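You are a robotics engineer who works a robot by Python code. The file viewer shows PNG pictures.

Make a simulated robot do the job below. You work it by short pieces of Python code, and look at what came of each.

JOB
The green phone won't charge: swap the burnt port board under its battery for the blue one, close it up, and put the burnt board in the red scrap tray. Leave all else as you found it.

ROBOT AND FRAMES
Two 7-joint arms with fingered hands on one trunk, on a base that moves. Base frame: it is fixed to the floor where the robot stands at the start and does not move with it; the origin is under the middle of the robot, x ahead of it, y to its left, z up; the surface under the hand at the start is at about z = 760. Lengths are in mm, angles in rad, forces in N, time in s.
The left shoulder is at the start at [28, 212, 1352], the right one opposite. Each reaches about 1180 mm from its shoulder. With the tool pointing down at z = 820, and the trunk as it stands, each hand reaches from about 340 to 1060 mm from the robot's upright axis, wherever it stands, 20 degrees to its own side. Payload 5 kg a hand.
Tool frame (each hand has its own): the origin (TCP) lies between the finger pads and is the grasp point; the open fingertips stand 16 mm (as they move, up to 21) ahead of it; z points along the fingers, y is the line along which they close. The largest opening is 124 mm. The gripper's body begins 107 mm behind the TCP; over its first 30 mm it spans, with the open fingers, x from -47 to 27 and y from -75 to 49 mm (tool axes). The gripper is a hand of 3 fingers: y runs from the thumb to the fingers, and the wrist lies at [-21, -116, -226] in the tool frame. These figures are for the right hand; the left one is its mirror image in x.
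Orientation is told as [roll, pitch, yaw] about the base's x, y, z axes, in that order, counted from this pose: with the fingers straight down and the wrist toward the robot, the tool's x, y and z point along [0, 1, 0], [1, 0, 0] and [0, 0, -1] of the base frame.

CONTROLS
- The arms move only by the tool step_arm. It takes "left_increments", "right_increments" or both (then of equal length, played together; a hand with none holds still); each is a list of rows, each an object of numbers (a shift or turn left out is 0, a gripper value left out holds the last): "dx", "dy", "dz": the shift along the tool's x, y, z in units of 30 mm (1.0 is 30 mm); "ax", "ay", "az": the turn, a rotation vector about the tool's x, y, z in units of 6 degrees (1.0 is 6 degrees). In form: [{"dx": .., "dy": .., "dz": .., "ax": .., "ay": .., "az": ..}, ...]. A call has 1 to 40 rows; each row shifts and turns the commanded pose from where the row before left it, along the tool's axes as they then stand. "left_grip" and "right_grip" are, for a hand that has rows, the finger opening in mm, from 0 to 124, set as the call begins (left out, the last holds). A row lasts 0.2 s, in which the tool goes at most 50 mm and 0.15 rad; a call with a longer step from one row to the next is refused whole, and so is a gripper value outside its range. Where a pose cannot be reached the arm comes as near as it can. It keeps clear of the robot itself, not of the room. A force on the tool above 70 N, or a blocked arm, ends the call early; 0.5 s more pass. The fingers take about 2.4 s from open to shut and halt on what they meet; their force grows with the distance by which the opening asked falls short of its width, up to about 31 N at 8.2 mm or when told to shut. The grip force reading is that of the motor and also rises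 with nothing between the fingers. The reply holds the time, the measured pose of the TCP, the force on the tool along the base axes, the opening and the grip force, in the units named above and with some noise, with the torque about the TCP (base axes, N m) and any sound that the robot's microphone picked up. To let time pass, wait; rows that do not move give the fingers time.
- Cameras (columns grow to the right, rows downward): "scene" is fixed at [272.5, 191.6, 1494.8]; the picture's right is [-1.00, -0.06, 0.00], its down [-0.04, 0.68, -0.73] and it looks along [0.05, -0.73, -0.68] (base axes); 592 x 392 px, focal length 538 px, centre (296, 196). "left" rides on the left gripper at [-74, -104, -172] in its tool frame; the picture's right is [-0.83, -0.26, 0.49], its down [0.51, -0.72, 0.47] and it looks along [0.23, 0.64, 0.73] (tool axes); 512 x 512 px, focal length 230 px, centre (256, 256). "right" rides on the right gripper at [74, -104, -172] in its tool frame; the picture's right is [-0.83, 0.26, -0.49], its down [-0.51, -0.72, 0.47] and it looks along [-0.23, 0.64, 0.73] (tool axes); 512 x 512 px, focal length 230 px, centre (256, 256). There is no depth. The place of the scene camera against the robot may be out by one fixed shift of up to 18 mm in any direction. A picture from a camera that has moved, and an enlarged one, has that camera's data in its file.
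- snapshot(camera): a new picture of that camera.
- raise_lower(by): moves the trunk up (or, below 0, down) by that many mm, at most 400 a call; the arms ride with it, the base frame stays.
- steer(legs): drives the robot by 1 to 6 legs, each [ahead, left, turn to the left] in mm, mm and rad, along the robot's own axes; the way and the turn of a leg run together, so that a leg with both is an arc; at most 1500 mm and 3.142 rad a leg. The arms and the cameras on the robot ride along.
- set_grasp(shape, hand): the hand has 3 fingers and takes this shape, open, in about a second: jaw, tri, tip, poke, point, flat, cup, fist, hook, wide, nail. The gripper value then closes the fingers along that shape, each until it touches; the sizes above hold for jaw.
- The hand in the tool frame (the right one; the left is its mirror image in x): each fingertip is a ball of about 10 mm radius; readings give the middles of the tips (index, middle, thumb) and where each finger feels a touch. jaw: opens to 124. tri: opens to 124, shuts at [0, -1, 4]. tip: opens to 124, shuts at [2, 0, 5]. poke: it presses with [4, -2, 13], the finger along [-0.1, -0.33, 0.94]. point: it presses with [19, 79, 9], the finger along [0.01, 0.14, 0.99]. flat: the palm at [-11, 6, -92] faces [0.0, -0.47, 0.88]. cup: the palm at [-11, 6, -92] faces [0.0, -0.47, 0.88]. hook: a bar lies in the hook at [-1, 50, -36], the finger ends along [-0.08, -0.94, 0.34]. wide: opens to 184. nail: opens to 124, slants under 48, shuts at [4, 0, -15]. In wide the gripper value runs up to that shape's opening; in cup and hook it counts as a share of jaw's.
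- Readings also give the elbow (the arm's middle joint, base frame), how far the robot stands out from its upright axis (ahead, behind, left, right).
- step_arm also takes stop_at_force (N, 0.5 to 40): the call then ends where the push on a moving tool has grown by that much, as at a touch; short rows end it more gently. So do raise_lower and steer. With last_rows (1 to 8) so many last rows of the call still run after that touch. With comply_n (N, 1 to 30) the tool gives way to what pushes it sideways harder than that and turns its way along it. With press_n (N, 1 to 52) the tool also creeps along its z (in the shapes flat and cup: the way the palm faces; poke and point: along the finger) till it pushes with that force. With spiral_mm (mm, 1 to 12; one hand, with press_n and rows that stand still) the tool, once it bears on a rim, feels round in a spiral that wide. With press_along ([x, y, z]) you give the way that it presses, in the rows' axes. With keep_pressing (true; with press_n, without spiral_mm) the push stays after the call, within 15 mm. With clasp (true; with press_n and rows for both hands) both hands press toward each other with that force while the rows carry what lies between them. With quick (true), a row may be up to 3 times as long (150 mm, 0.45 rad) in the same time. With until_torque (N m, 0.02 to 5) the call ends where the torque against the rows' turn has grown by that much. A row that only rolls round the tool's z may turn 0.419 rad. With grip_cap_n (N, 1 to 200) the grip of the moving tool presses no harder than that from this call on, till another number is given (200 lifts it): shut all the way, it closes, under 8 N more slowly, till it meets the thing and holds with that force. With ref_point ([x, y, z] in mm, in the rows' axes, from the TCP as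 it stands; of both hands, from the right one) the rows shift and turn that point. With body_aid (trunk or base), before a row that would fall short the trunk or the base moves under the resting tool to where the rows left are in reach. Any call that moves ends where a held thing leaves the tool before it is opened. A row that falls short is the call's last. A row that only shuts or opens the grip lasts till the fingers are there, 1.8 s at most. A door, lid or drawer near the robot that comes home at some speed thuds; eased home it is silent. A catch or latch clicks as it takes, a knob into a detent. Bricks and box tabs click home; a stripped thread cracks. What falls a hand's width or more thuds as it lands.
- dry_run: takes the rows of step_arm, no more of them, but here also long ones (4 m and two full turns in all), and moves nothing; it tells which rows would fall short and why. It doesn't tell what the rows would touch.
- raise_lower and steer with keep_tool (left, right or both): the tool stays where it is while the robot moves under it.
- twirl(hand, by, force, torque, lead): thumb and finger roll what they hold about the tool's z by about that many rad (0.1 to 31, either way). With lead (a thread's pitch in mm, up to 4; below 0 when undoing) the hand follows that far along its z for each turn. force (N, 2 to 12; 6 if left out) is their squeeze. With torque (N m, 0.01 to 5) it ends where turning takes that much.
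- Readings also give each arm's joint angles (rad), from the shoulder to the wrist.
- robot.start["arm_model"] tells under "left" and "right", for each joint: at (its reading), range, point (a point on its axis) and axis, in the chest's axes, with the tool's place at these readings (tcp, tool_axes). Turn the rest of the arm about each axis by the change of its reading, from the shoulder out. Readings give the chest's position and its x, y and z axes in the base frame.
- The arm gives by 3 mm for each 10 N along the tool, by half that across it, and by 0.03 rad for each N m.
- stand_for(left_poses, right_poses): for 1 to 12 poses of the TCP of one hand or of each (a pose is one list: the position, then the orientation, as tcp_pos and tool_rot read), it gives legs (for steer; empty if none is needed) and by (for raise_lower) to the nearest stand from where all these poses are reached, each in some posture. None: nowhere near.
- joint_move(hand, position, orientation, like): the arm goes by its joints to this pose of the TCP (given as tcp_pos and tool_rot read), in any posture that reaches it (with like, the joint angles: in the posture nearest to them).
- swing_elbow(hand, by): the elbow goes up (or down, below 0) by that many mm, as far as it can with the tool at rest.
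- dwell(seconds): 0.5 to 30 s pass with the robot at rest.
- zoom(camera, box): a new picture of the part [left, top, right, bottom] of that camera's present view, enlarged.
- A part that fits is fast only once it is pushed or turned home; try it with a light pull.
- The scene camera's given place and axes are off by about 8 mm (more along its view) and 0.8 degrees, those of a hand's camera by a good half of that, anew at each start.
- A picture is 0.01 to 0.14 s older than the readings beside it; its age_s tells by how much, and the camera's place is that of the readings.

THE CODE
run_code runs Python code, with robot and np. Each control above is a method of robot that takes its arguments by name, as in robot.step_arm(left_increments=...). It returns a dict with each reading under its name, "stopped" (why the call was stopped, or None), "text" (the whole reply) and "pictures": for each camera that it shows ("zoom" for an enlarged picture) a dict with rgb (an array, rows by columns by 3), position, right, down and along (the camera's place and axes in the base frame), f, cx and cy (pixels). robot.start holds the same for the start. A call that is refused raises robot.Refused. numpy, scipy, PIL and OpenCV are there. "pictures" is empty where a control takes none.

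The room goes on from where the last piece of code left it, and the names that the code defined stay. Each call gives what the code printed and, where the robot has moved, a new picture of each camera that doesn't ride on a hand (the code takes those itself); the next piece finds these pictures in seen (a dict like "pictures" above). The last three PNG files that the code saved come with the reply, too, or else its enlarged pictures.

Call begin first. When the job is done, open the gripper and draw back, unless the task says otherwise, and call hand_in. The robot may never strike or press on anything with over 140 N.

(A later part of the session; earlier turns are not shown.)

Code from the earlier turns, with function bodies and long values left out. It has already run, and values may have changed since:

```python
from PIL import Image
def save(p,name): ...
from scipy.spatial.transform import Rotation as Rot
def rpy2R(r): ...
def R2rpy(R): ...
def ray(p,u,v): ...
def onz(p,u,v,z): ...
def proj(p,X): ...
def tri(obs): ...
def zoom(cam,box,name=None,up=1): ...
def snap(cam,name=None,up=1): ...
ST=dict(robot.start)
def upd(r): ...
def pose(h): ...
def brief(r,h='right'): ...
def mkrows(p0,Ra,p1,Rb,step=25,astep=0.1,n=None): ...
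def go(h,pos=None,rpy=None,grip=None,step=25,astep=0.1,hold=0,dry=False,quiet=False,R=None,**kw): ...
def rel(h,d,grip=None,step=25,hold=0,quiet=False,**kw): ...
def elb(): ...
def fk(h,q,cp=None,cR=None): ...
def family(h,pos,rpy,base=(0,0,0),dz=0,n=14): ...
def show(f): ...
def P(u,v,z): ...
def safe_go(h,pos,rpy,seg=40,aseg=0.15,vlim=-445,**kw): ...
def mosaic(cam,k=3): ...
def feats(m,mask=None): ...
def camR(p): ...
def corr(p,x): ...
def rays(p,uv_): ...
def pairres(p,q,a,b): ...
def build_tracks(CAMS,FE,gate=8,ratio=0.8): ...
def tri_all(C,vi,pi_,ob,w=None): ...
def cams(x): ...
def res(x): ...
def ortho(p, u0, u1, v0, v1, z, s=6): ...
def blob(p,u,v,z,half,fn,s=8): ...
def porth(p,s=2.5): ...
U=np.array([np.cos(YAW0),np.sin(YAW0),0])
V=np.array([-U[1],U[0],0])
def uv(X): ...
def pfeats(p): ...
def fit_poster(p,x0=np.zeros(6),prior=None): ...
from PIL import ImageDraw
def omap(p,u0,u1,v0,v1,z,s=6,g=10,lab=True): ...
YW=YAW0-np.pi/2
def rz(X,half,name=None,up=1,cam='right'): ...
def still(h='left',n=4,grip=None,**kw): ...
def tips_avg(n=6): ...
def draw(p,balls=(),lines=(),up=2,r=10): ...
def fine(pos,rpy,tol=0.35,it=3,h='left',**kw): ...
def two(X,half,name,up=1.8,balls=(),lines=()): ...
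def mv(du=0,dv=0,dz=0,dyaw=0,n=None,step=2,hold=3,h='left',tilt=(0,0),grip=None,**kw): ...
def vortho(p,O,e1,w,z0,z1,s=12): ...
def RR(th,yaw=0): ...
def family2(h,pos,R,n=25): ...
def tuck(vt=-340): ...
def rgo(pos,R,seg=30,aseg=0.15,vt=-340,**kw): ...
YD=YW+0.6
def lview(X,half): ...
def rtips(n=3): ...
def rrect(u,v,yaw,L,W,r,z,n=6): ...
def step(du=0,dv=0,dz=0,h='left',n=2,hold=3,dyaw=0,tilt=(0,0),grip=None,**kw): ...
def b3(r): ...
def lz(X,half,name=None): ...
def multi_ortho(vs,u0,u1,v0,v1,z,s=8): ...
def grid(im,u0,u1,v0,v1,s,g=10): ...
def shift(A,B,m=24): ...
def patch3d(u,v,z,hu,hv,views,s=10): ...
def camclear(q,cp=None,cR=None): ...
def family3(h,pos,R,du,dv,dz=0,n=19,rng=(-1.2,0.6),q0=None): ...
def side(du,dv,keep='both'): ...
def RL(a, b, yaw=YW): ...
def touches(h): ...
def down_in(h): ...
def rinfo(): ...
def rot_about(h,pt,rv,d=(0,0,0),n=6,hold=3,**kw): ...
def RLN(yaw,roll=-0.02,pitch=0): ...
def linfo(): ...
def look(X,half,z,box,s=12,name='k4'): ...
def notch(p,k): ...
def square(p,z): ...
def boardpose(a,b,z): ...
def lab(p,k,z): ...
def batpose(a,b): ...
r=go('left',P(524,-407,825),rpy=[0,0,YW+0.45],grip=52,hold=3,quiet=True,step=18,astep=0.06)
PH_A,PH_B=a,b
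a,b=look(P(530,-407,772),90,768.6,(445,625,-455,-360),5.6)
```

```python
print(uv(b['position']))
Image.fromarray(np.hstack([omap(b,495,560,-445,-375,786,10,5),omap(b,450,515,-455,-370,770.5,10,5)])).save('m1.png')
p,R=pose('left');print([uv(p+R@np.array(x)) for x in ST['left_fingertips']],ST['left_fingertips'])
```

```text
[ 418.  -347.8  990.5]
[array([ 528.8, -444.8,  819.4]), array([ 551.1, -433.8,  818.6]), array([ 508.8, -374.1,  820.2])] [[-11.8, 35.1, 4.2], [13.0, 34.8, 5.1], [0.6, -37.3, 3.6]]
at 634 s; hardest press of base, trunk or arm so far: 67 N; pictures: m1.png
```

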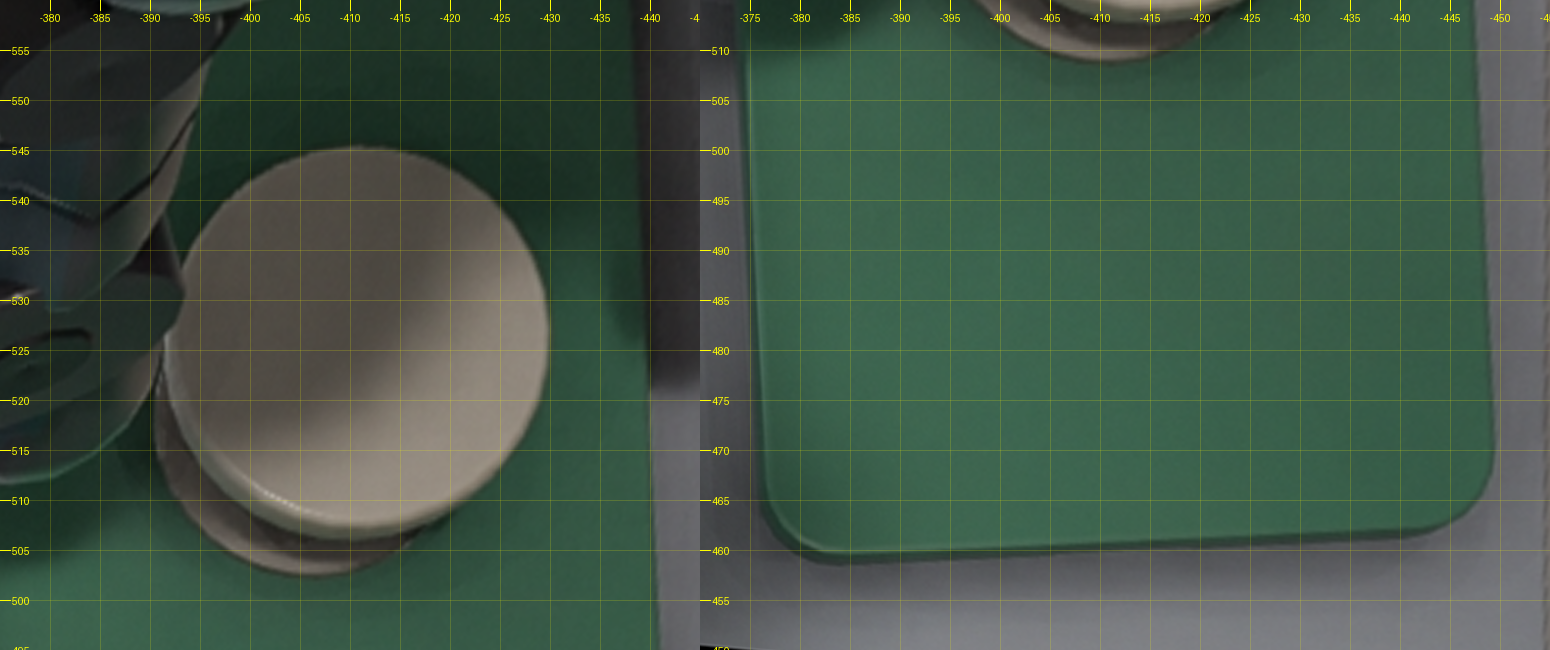

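```python
r=go('left',P(526.3,-410.5,803),hold=3,quiet=True,step=10);b3(r)
p=uv(pose('left')[0]);r=step(du=526.3-p[0],dv=-410.5-p[1],dz=787-p[2],n=8,hold=0,stop_at_force=3);b3(r)
r=still('left',3);b3(r);touches('left')
a,b=look(P(524,-409,778),50,786,(490,565,-450,-370),10)
p,R=pose('left');print([uv(p+R@np.array(x)) for x in ST['left_fingertips']])
```

```text
L [ 525.7 -410.   802.8] F [-0.1 -0.5 -0.3] T [-0.    0.04  0.  ] gap 48.0 | R [ 304.5 -373.2  836.1] F [0.  0.2 0.1] gap 5.7 []
L [ 525.7 -411.1  787.8] F [-0.4 -1.1 -0.6] T [-0.04 -0.04  0.01] gap 48.0 | R [ 304.6 -373.3  836.1] F [-0.7  0.1 -0.2] gap 5.7 []
L [ 525.7 -411.1  787.8] F [-0.4 -0.4  0. ] T [-0.02 -0.02 -0.01] gap 48.0 | R [ 304.5 -373.2  836. ] F [ 0.3  0.2 -0.1] gap 5.7 []
left no touch
[array([ 530.2, -447.8,  783.6]), array([ 552.5, -436.9,  782.8]), array([ 510.2, -377.1,  784.2])]
at 638 s; hardest press of base, trunk or arm so far: 67 N; pictures: scene, k4.png, m1.png
```

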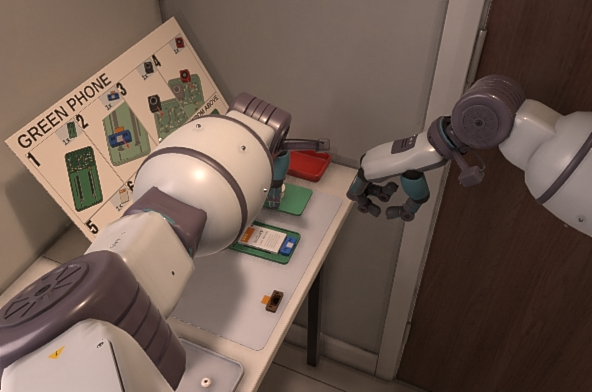

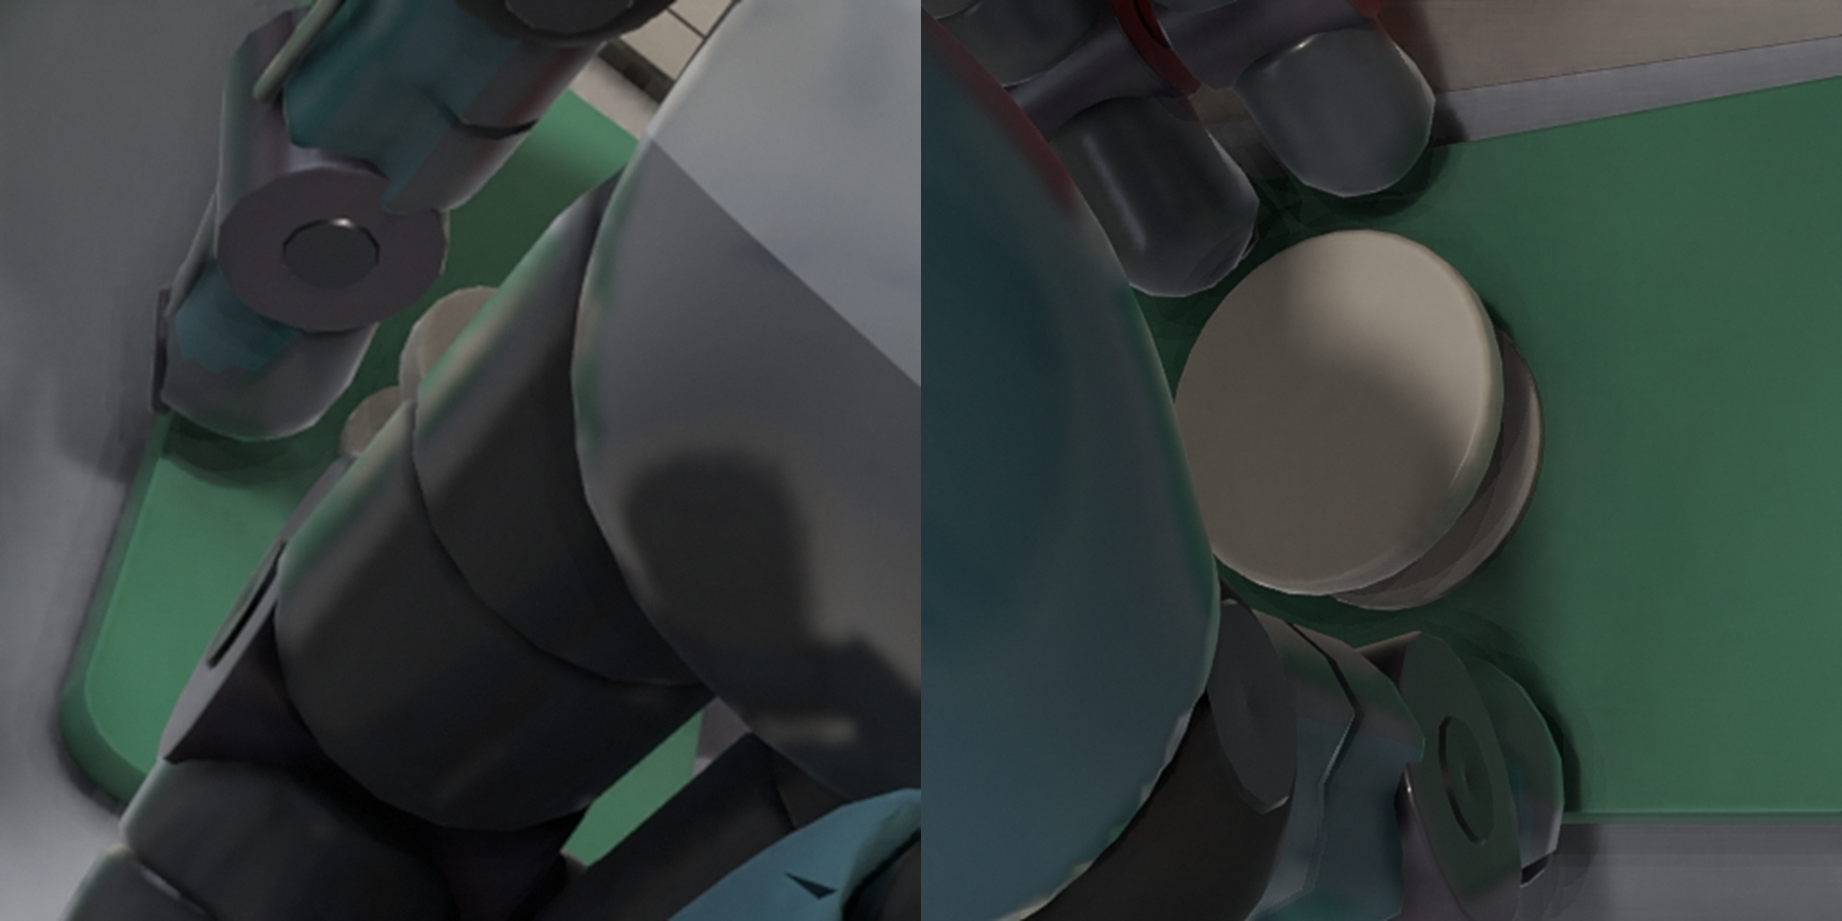

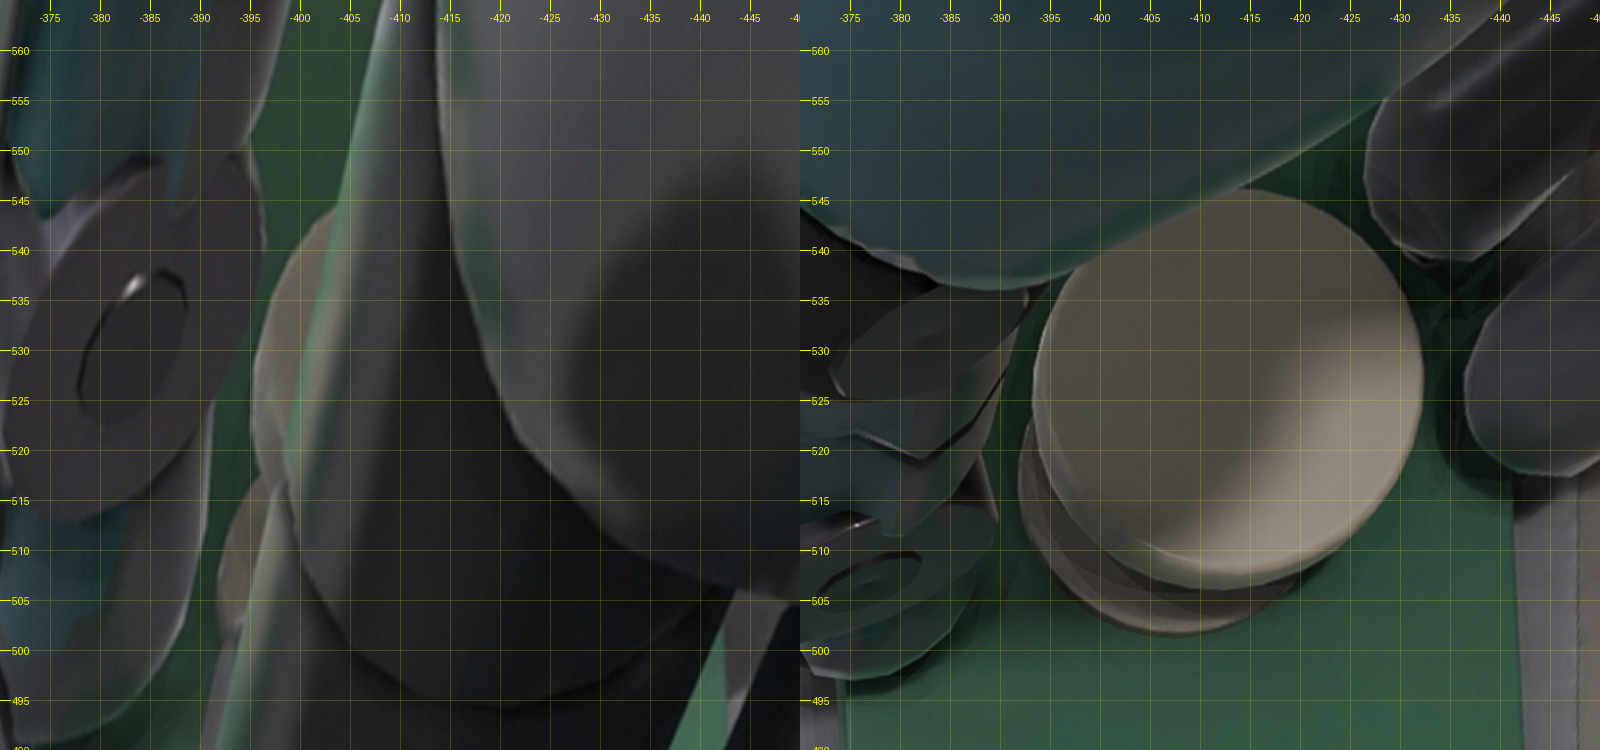

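```python
r=step(du=0.5,dv=-1,dz=-1.8,n=3,hold=3);b3(r)
r=still('left',8,grip=0,grip_cap_n=20);b3(r);touches('left');print(ST['left_fingertips'],ST['left_grasp_force'])
r=step(dz=12,n=5,hold=3);b3(r);touches('left')
a,b=look(P(520,-409,782),75,782,(445,580,-460,-360),7)
```

```text
L [ 527.1 -411.2  784.8] F [ 0.3 -0.4  0.4] T [-0.02 -0.02  0.  ] gap 50.2 | R [ 304.4 -373.3  836. ] F [0.1 0.1 0. ] gap 5.7 []
L [ 527.2 -411.3  785. ] F [0.2 0.1 0.9] T [-0.    0.03  0.03] gap 27.1 | R [ 304.7 -373.3  836.1] F [ 0.  -0.2  0.2] gap 5.7 []
left touch [array([ 524.5, -436.8,  779. ]), array([ 539. , -419.4,  782.9]), array([ 517.3, -396.5,  781.4])]
[[-12.0, 26.6, 5.9], [12.8, 16.9, 3.9], [-0.3, -23.4, 2.8]] 16.9
L [ 526.  -412.7  798.1] F [ 0.3  0.3 -0. ] T [ 0.    0.   -0.02] gap 26.9 | R [ 304.6 -373.3  836. ] F [ 0.1  0.2 -0.2] gap 5.7 []
left touch [array([ 525.9, -436. ,  793.7]), array([ 538. , -421.3,  794.3]), array([ 515.9, -399.1,  796.4])]
at 643 s; hardest press of base, trunk or arm so far: 67 N; pictures: scene, k4.png, m1.png
```

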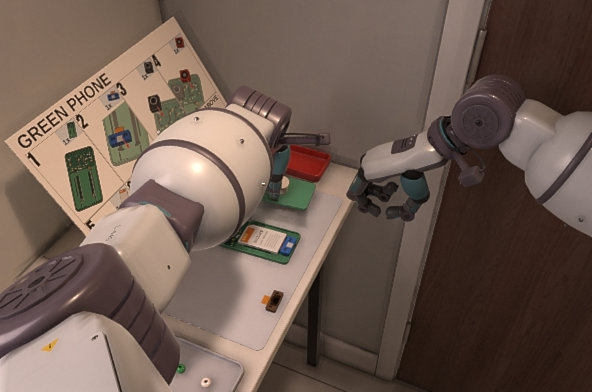

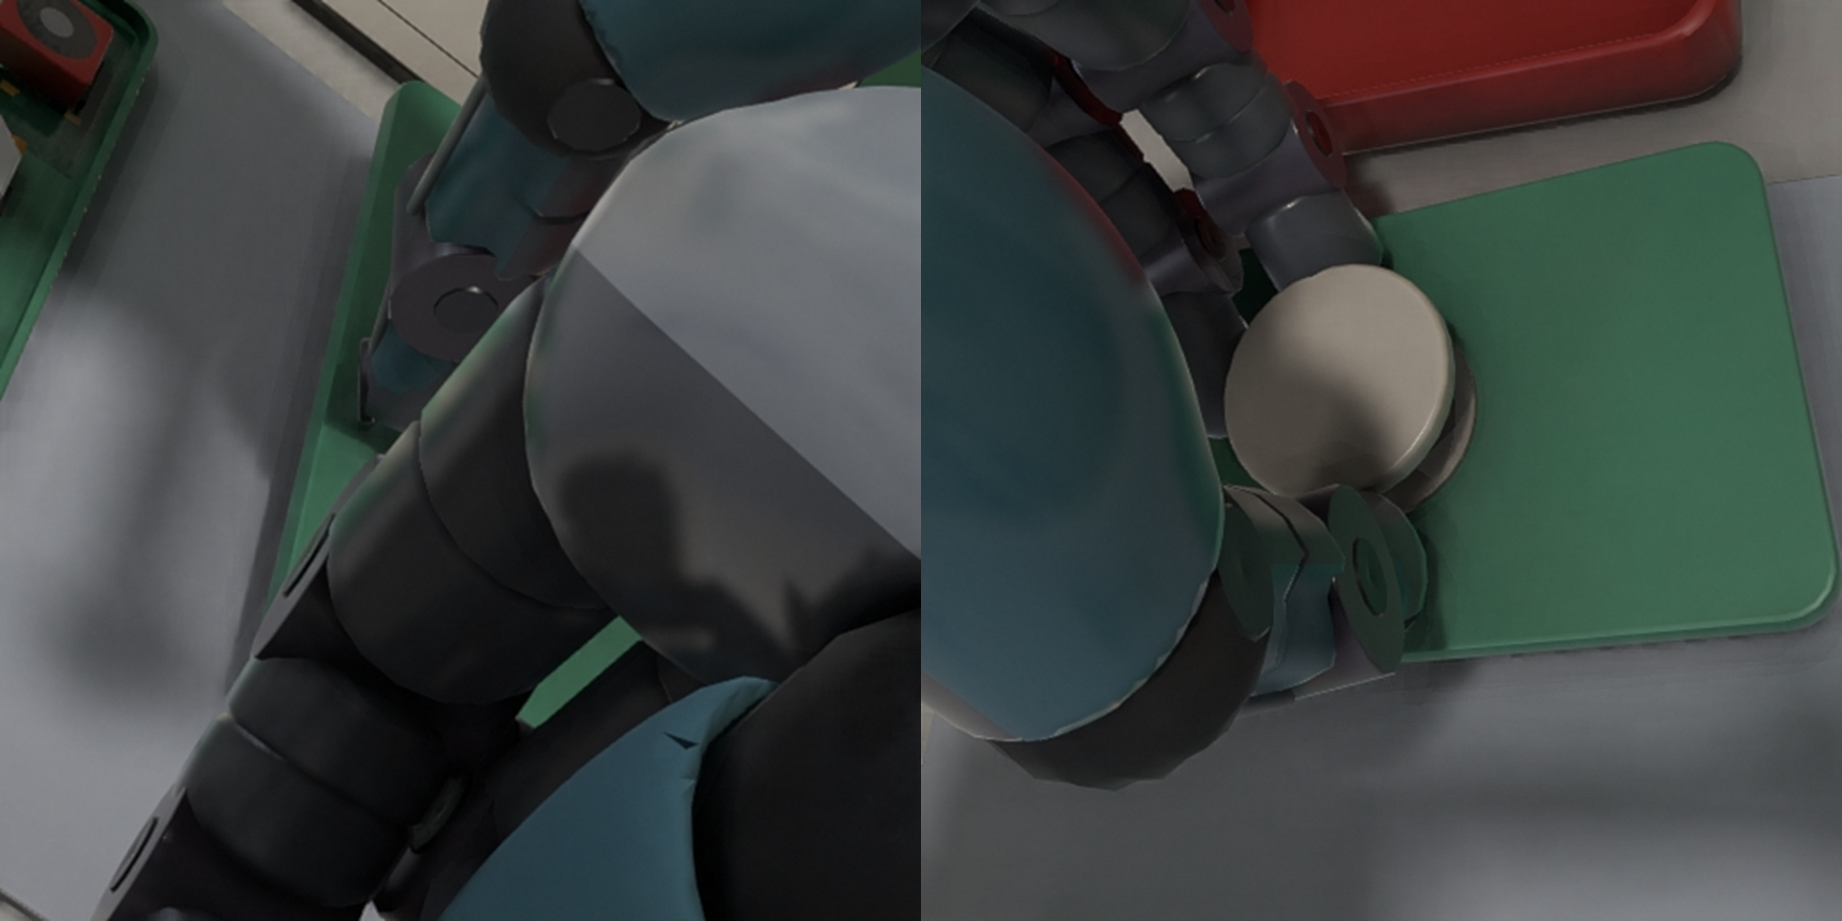

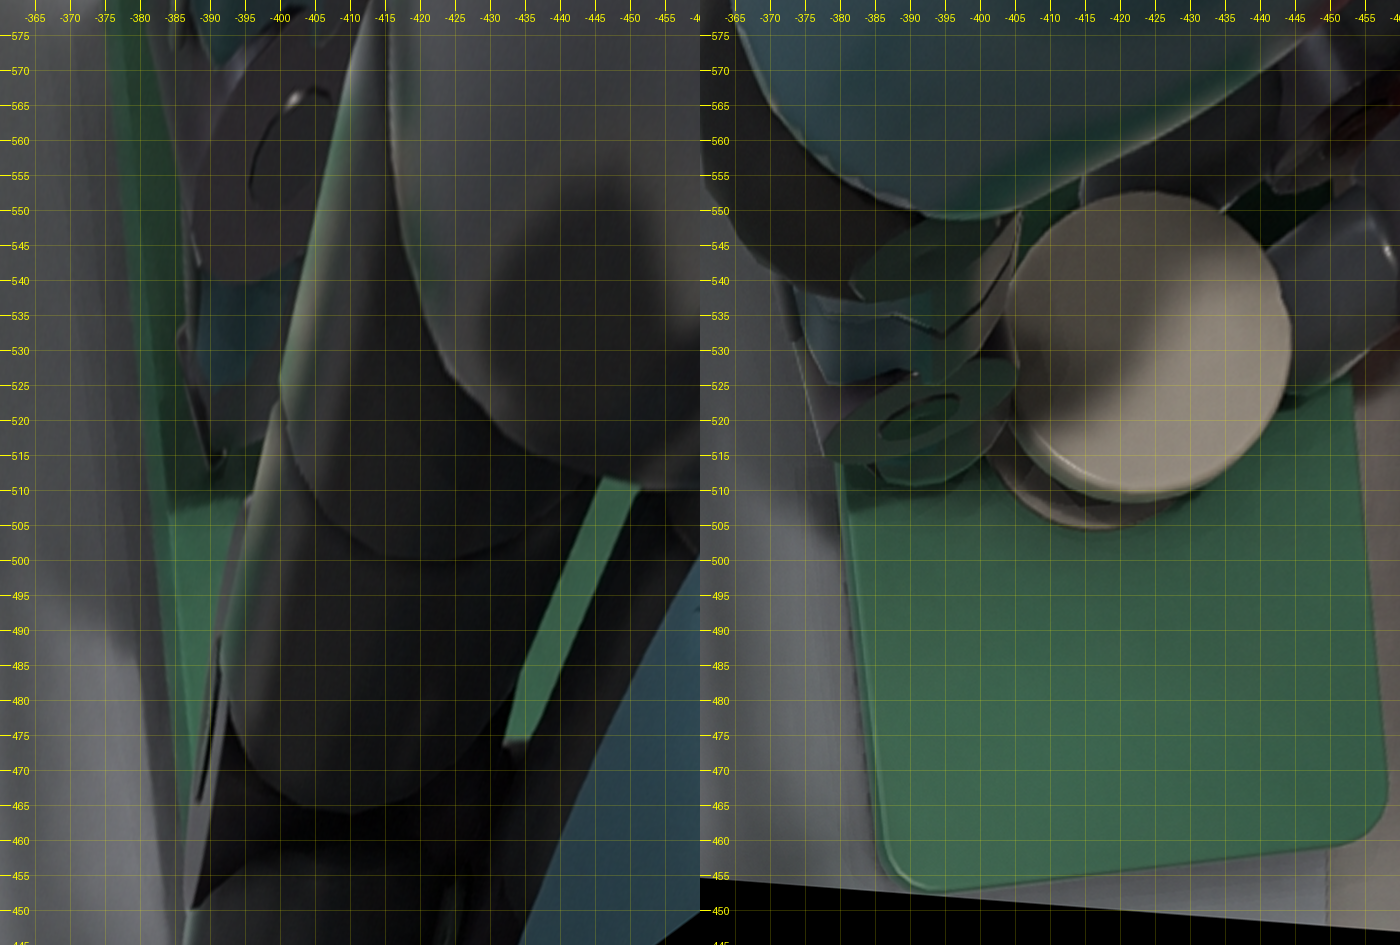

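```python
r=step(dz=16,n=3,hold=1);b3(r)
p=uv(pose('left')[0]);r=step(du=505-p[0],dv=-296-p[1],dyaw=-0.055,n=10,hold=4);b3(r);touches('left')
a,b=look(P(510,-299,785),92,798,(420,610,-345,-252),5.4)
```

```text
L [ 527.4 -412.7  813.8] F [0.6 0.1 0.3] T [-0.02  0.   -0.01] gap 26.9 | R [ 304.6 -373.3  836. ] F [-0.2  1.  -0.2] gap 5.7 []
L [ 504.  -296.2  814.7] F [ 0.3  0.2 -0.3] T [0.01 0.03 0.02] gap 26.4 | R [ 304.5 -373.4  835.9] F [-0.   0.1  0. ] gap 5.7 []
left touch [array([ 502.1, -319.8,  809. ]), array([ 515.2, -304.3,  811.2]), array([ 494.5, -281.4,  811.9])]
at 648 s; hardest press of base, trunk or arm so far: 67 N; pictures: scene, k4.png, m1.png
```

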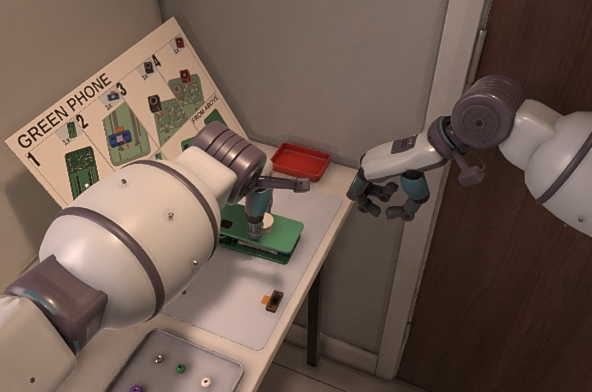

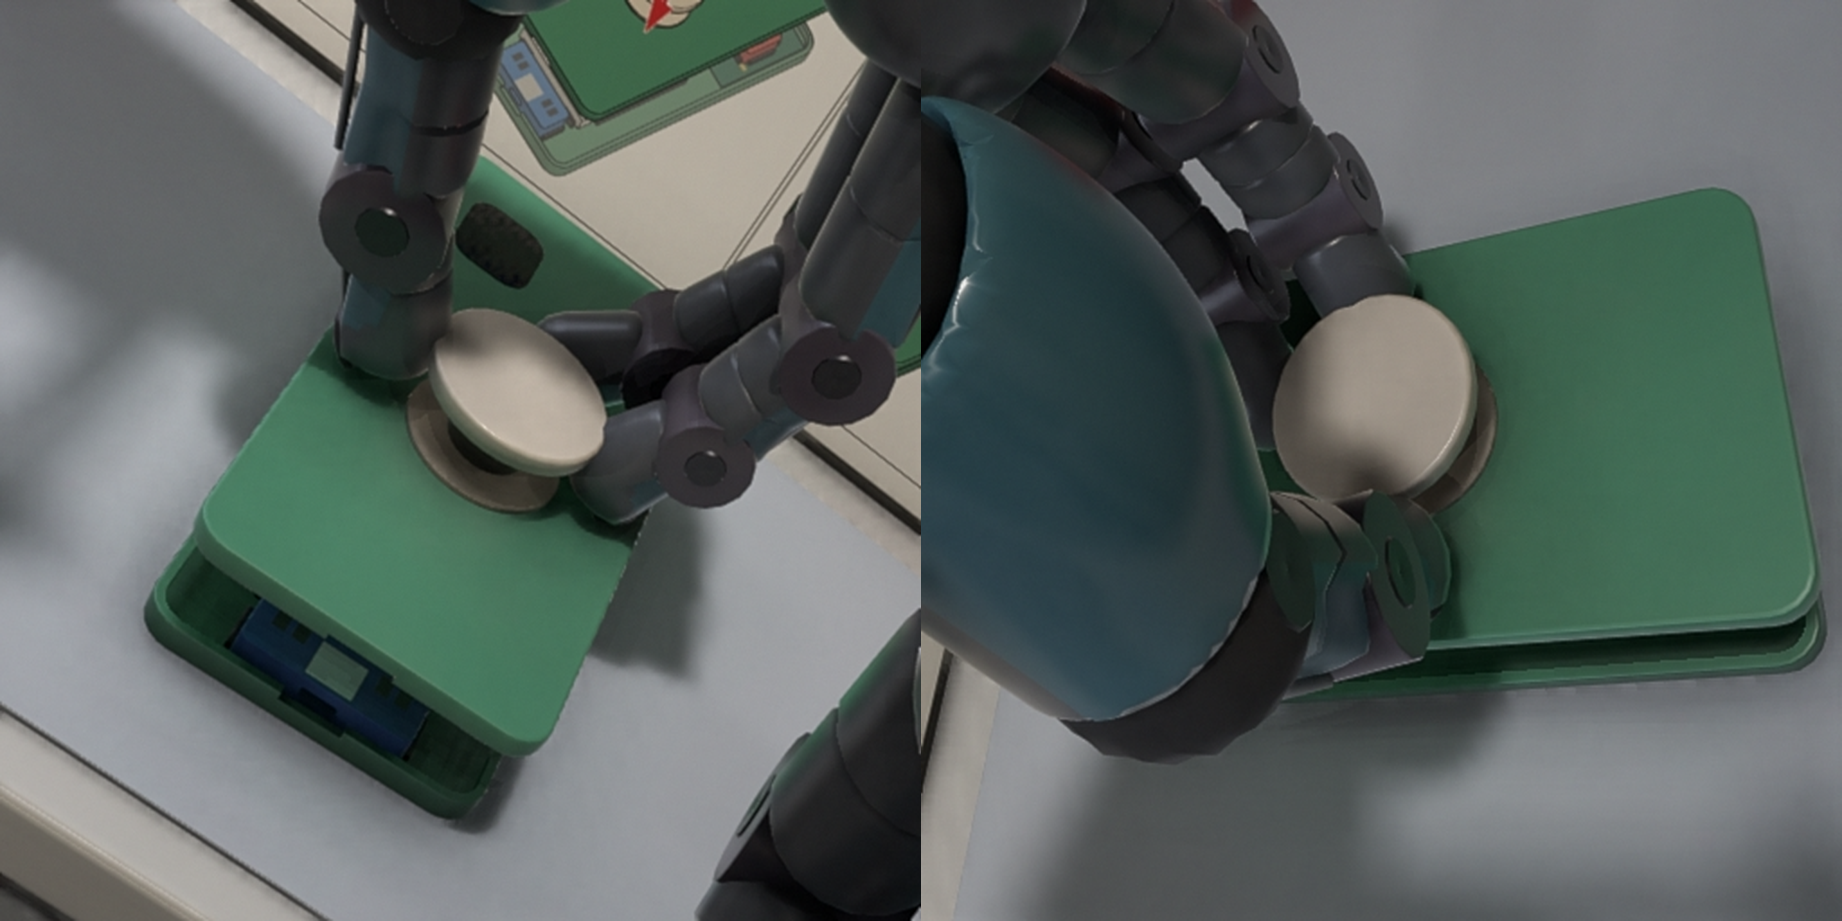

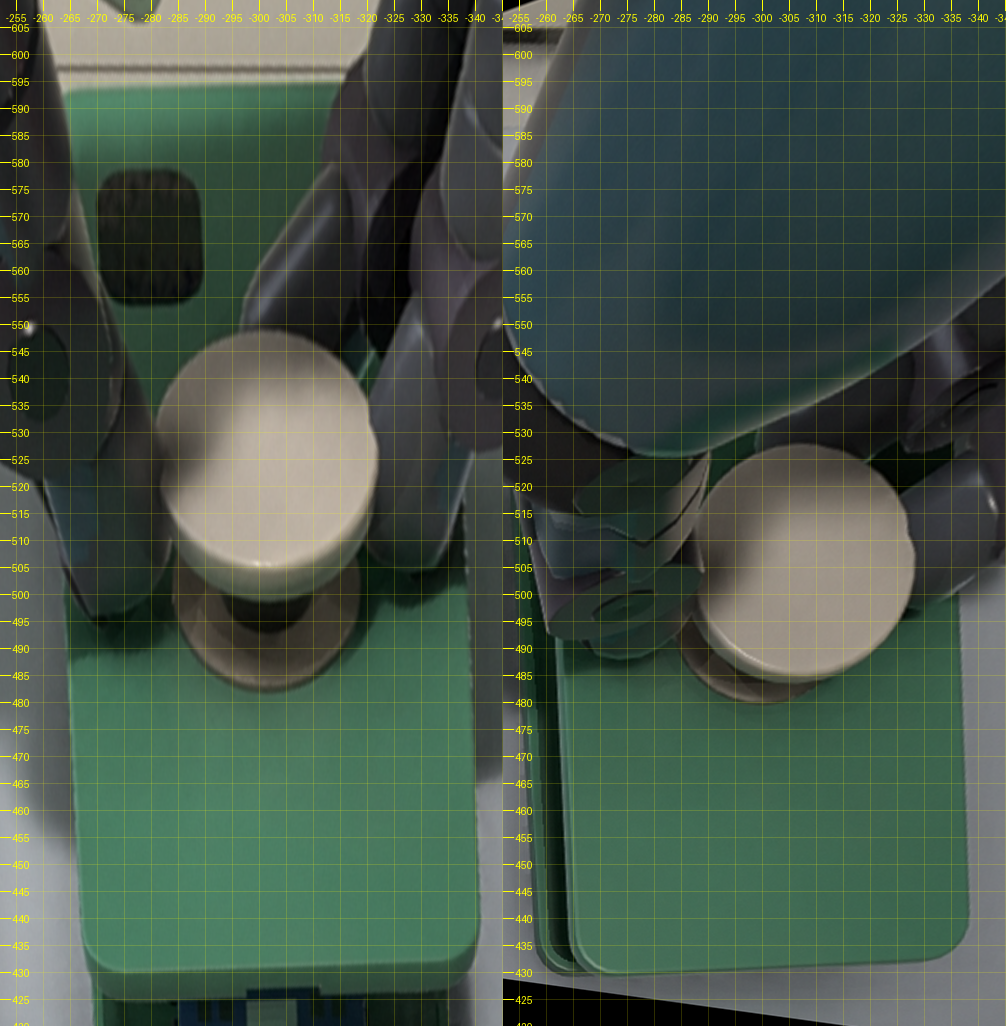

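```python
from scipy.optimize import least_squares
from scipy.ndimage import map_coordinates,gaussian_filter
UVM=np.array([U,V,[0,0,1]]).T
def body(x,L):  # x=(u,v,z,yaw,pitch far up,roll left up); L local pts
    R=Rot.from_euler('ZYX',[x[3],-x[4],x[5]]).as_matrix()
    return (np.asarray(L,float)@R.T+x[:3])@UVM.T
def feat(p,kind):
    im=np.asarray(p['rgb']).astype(float)
    f=(im[...,1]-(im[...,0]+im[...,2])/2)/(im.sum(2)+20)*300 if kind=='g' else np.log(im.sum(2)+10)*40
    return gaussian_filter(f,0.8)
HL,HW=77,37
def edgepts(side,t0,t1,z,ins=0,n=12):
    t=np.linspace(t0,t1,n);o=np.ones(n)
    if side=='near':return np.c_[-(HL-ins)*o,t,z*o],np.array([-1.,0,0])
    if side=='far':return np.c_[(HL-ins)*o,t,z*o],np.array([1.,0,0])
    if side=='left':return np.c_[t,(HW-ins)*o,z*o],np.array([0,1.,0])
    return np.c_[t,-(HW-ins)*o,z*o],np.array([0,-1.,0])
def findedges(pics,E,x,rng,offs):
    obs=[];F={}
    for (k,side,t0,t1,z,ins,kind,sgn) in E:
        p=pics[k]
        if (k,kind) not in F:F[k,kind]=feat(p,kind)
        L,nv=edgepts(side,t0,t1,z,ins);s=np.arange(-rng,rng,0.05)
        for l in L:
            q=proj(p,body(x+np.r_[offs[k],0,0,0,0],l+s[:,None]*nv))-0.5
            g=-sgn*np.gradient(gaussian_filter(map_coordinates(F[k,kind],[q[:,1],q[:,0]],order=1,mode='nearest'),3))
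            i=g.argmax()
            if 2<i<len(s)-3: obs.append((k,side,l,nv,q[i]+0.5))
    return obs
def resid(pics,obs,x,offs):
    out=[]
    for k,side,l,nv,q in obs:
        tv=np.cross(nv,[0,0,1]);A=proj(pics[k],body(x+np.r_[offs[k],0,0,0,0],[l,l+tv,l+nv]))
        d=A[1]-A[0];n=np.array([-d[1],d[0]]);out.append(n@(q-A[0])/(n@(A[2]-A[0])))
    return np.array(out)
def fitrect(pics,E,x0,free,offs={'R':(0,0),'L':(0,0)},rngs=(3,1.5,0.8),show=None,pr=True):
    x=np.array(x0,float)
    for rng in rngs:
        obs=findedges(pics,E,x,rng,offs)
        def f(y):
            z=x.copy();z[free]=y;return resid(pics,obs,z,offs)
        x[free]=least_squares(f,x[free],loss='soft_l1',f_scale=0.15,x_scale=np.array([1,1,1,.01,.01,.01])[free]).x
    e=resid(pics,obs,x,offs)
    if pr:print('  pose',np.round(x[:3],2),np.round(np.rad2deg(x[3:]),2),{(k+s):round(float(np.median([ei for ei,o in zip(e,obs) if o[:2]==(k,s)])),2) for k,s in dict.fromkeys(o[:2] for o in obs)})
    if show:
        ims=[]
        for k,p in pics.items():
            im=Image.fromarray(draw(p,up=1.8));d=ImageDraw.Draw(im)
            for o in obs:
                if o[0]==k:q=o[4]*1.8;d.ellipse([q[0]-2,q[1]-2,q[0]+2,q[1]+2],fill=(255,0,255))
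            ims.append(np.array(im))
        Image.fromarray(np.hstack(ims)).save(show+'.png')
    return x
EPH=[('R','near',12,27,0,0.2,'l',1),('R','near',-27,-12,0,0.2,'l',1),('R','far',-25,25,0,0,'g',1),('R','left',-60,60,-0.3,0,'g',1),('R','right',-60,60,-0.3,0,'g',1)]
xph=fitrect({'R':PH_A},EPH,[514.5,-298.5,769.2,0.047,0,0],[0,1,3],show='m0')
ECV=[('R','near',12,27,-0.4,0.3,'l',1),('R','near',-27,-12,-0.4,0.3,'l',1),('R','far',-8,25,-0.4,0.3,'g',1),('R','left',-62,-25,-0.8,0,'g',1),('R','right',-62,-20,-0.8,0,'g',1),
     ('L','near',-27,20,-0.8,0,'g',1),('L','right',-62,-20,-0.6,0,'g',1),('L','left',-62,-25,-6,0,'l',1)]
xcv=fitrect({'R':a,'L':b},ECV,[509,-300.6,800,0.04,0.03,0],[0,1,2,3,4,5],offs={'R':(0,0),'L':(-1,2)},show='m1')
```

```text
pose [ 513.63 -298.7   769.2 ] [2.95 0.   0.  ] {'Rnear': 0.09, 'Rfar': 0.26, 'Rleft': 0.23, 'Rright': 0.22}
  pose [ 508.64 -300.6   800.2 ] [3.03 2.22 0.86] {'Rnear': 0.0, 'Rfar': -0.0, 'Rleft': 0.23, 'Rright': 0.3, 'Lnear': -0.04, 'Lright': -0.02, 'Lleft': -0.0}
at 648 s; hardest press of base, trunk or arm so far: 67 N; pictures: m0.png, m1.png
```

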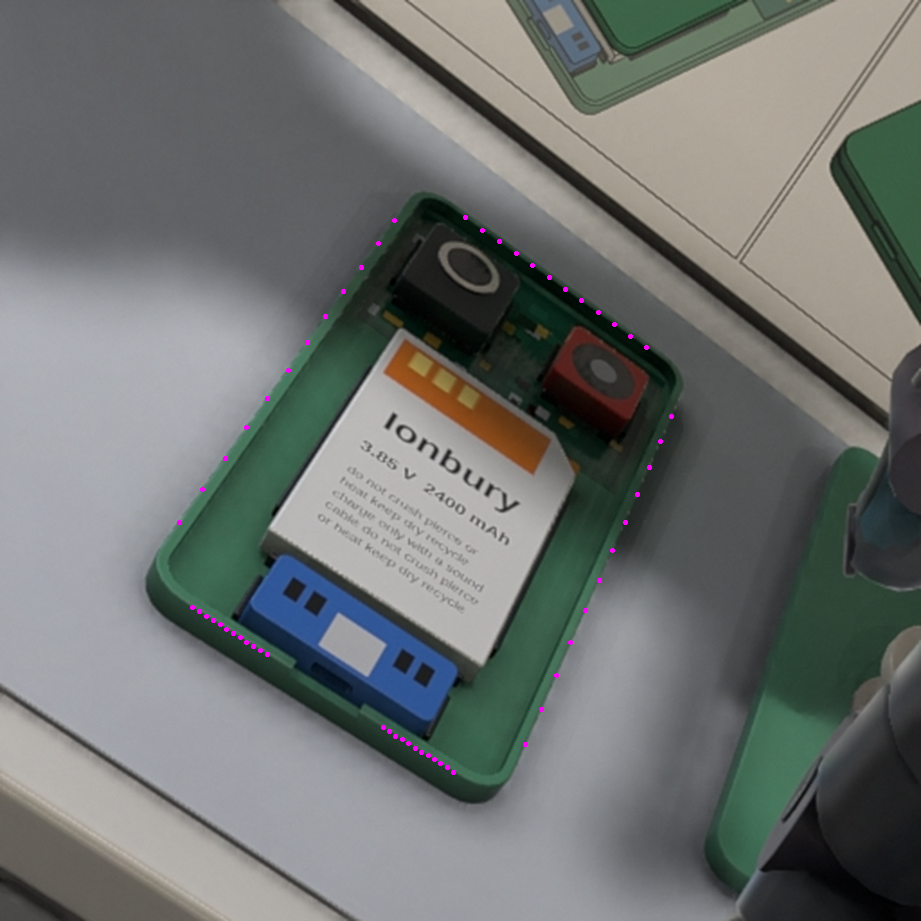

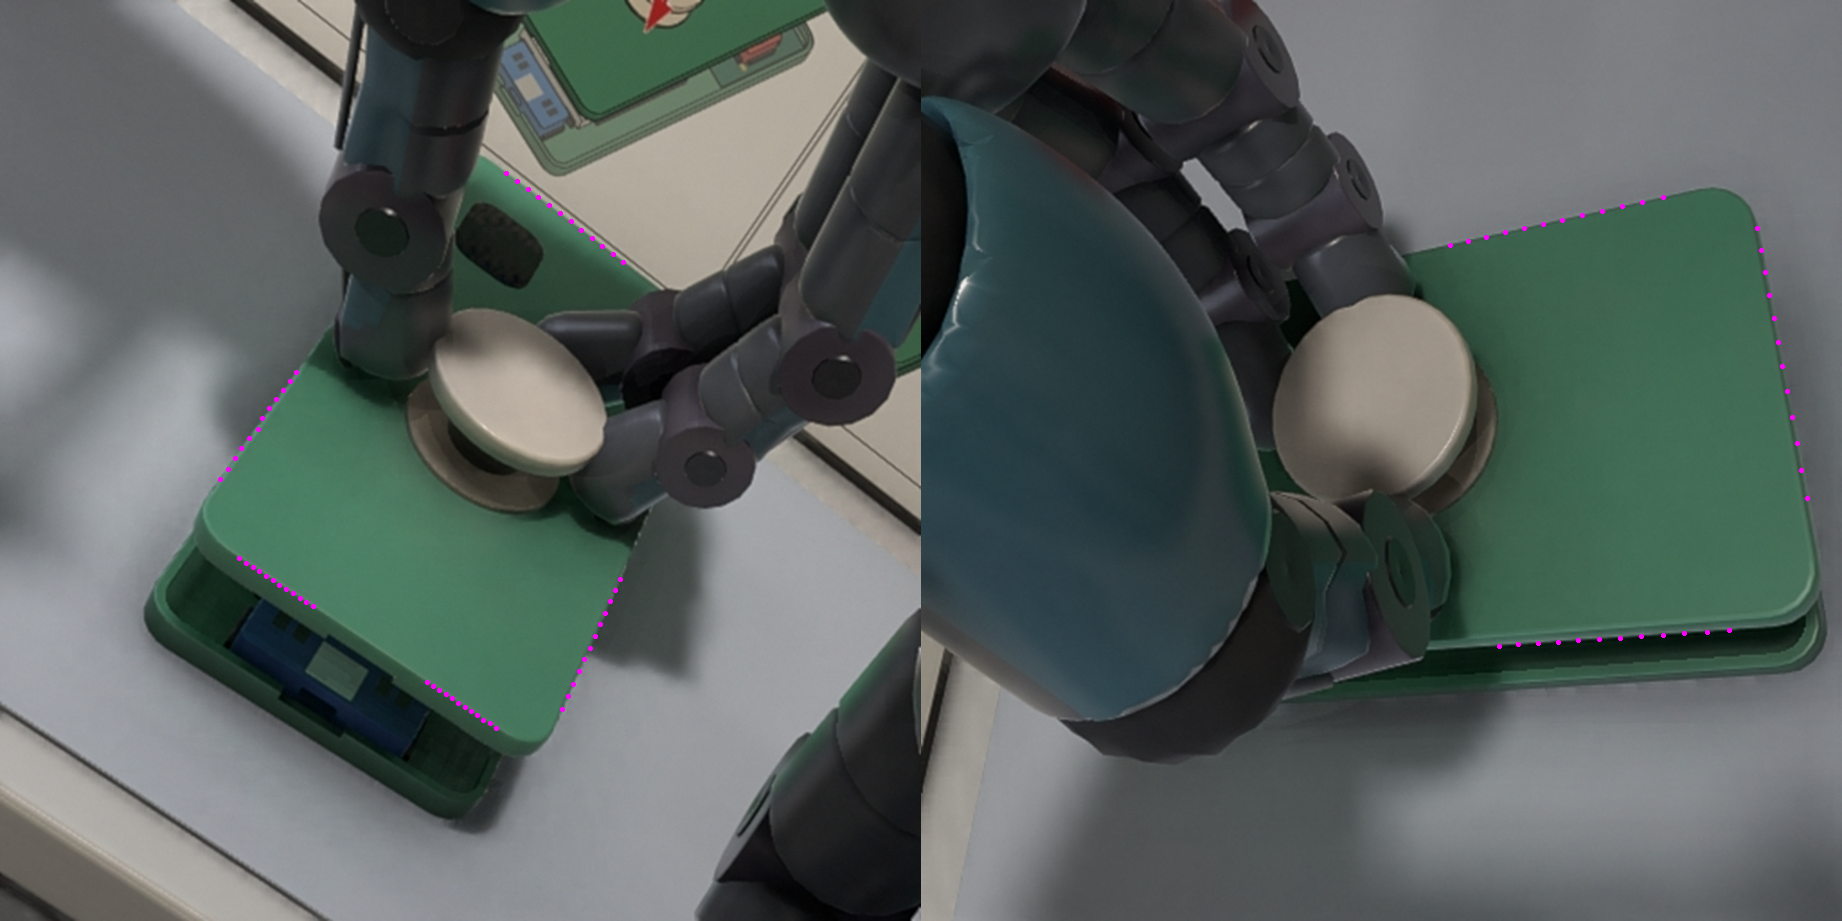

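```python
def cvmove(x,target,n=5,hold=4,gain=1,**kw):
    d=np.array(target)-x
    rv=(-V*d[4]+U*d[5]+np.array([0,0,d[3]]))*gain
    r=rot_about('left',body(x,[[0,0,0]])[0],rv,d=P(*(d[:3]*gain)),n=n,hold=hold,**kw);b3(r);return r
cvmove(xcv,[xph[0],xph[1],784,xph[3],0,0],n=6)
a,b=look(P(505,-299,778),88,784,(420,610,-345,-252),5.4)
xcv=fitrect({'R':a,'L':b},ECV,[xph[0],xph[1],784,xph[3],0,0],[0,1,2,3,4,5],offs={'R':(0,0),'L':(-1,2)},show='m1')
a2,b2=two(P(445,-285,774),32,'k5')
```

```text
L [ 507.9 -293.8  796.5] F [-0.1 -0.4 -0.6] T [ 0.01 -0.01  0.  ] gap 26.5 | R [ 304.6 -373.3  835.9] F [-0.3  0.   0. ] gap 5.7 []
  pose [ 512.73 -298.04  784.35] [3.72 0.12 0.92] {'Rnear': -0.05, 'Rfar': 0.04, 'Rleft': -0.22, 'Rright': 0.22, 'Lnear': 0.23, 'Lright': -0.43, 'Lleft': 0.12}
at 650 s; hardest press of base, trunk or arm so far: 67 N; pictures: scene, k4.png, m1.png, k5.png
```

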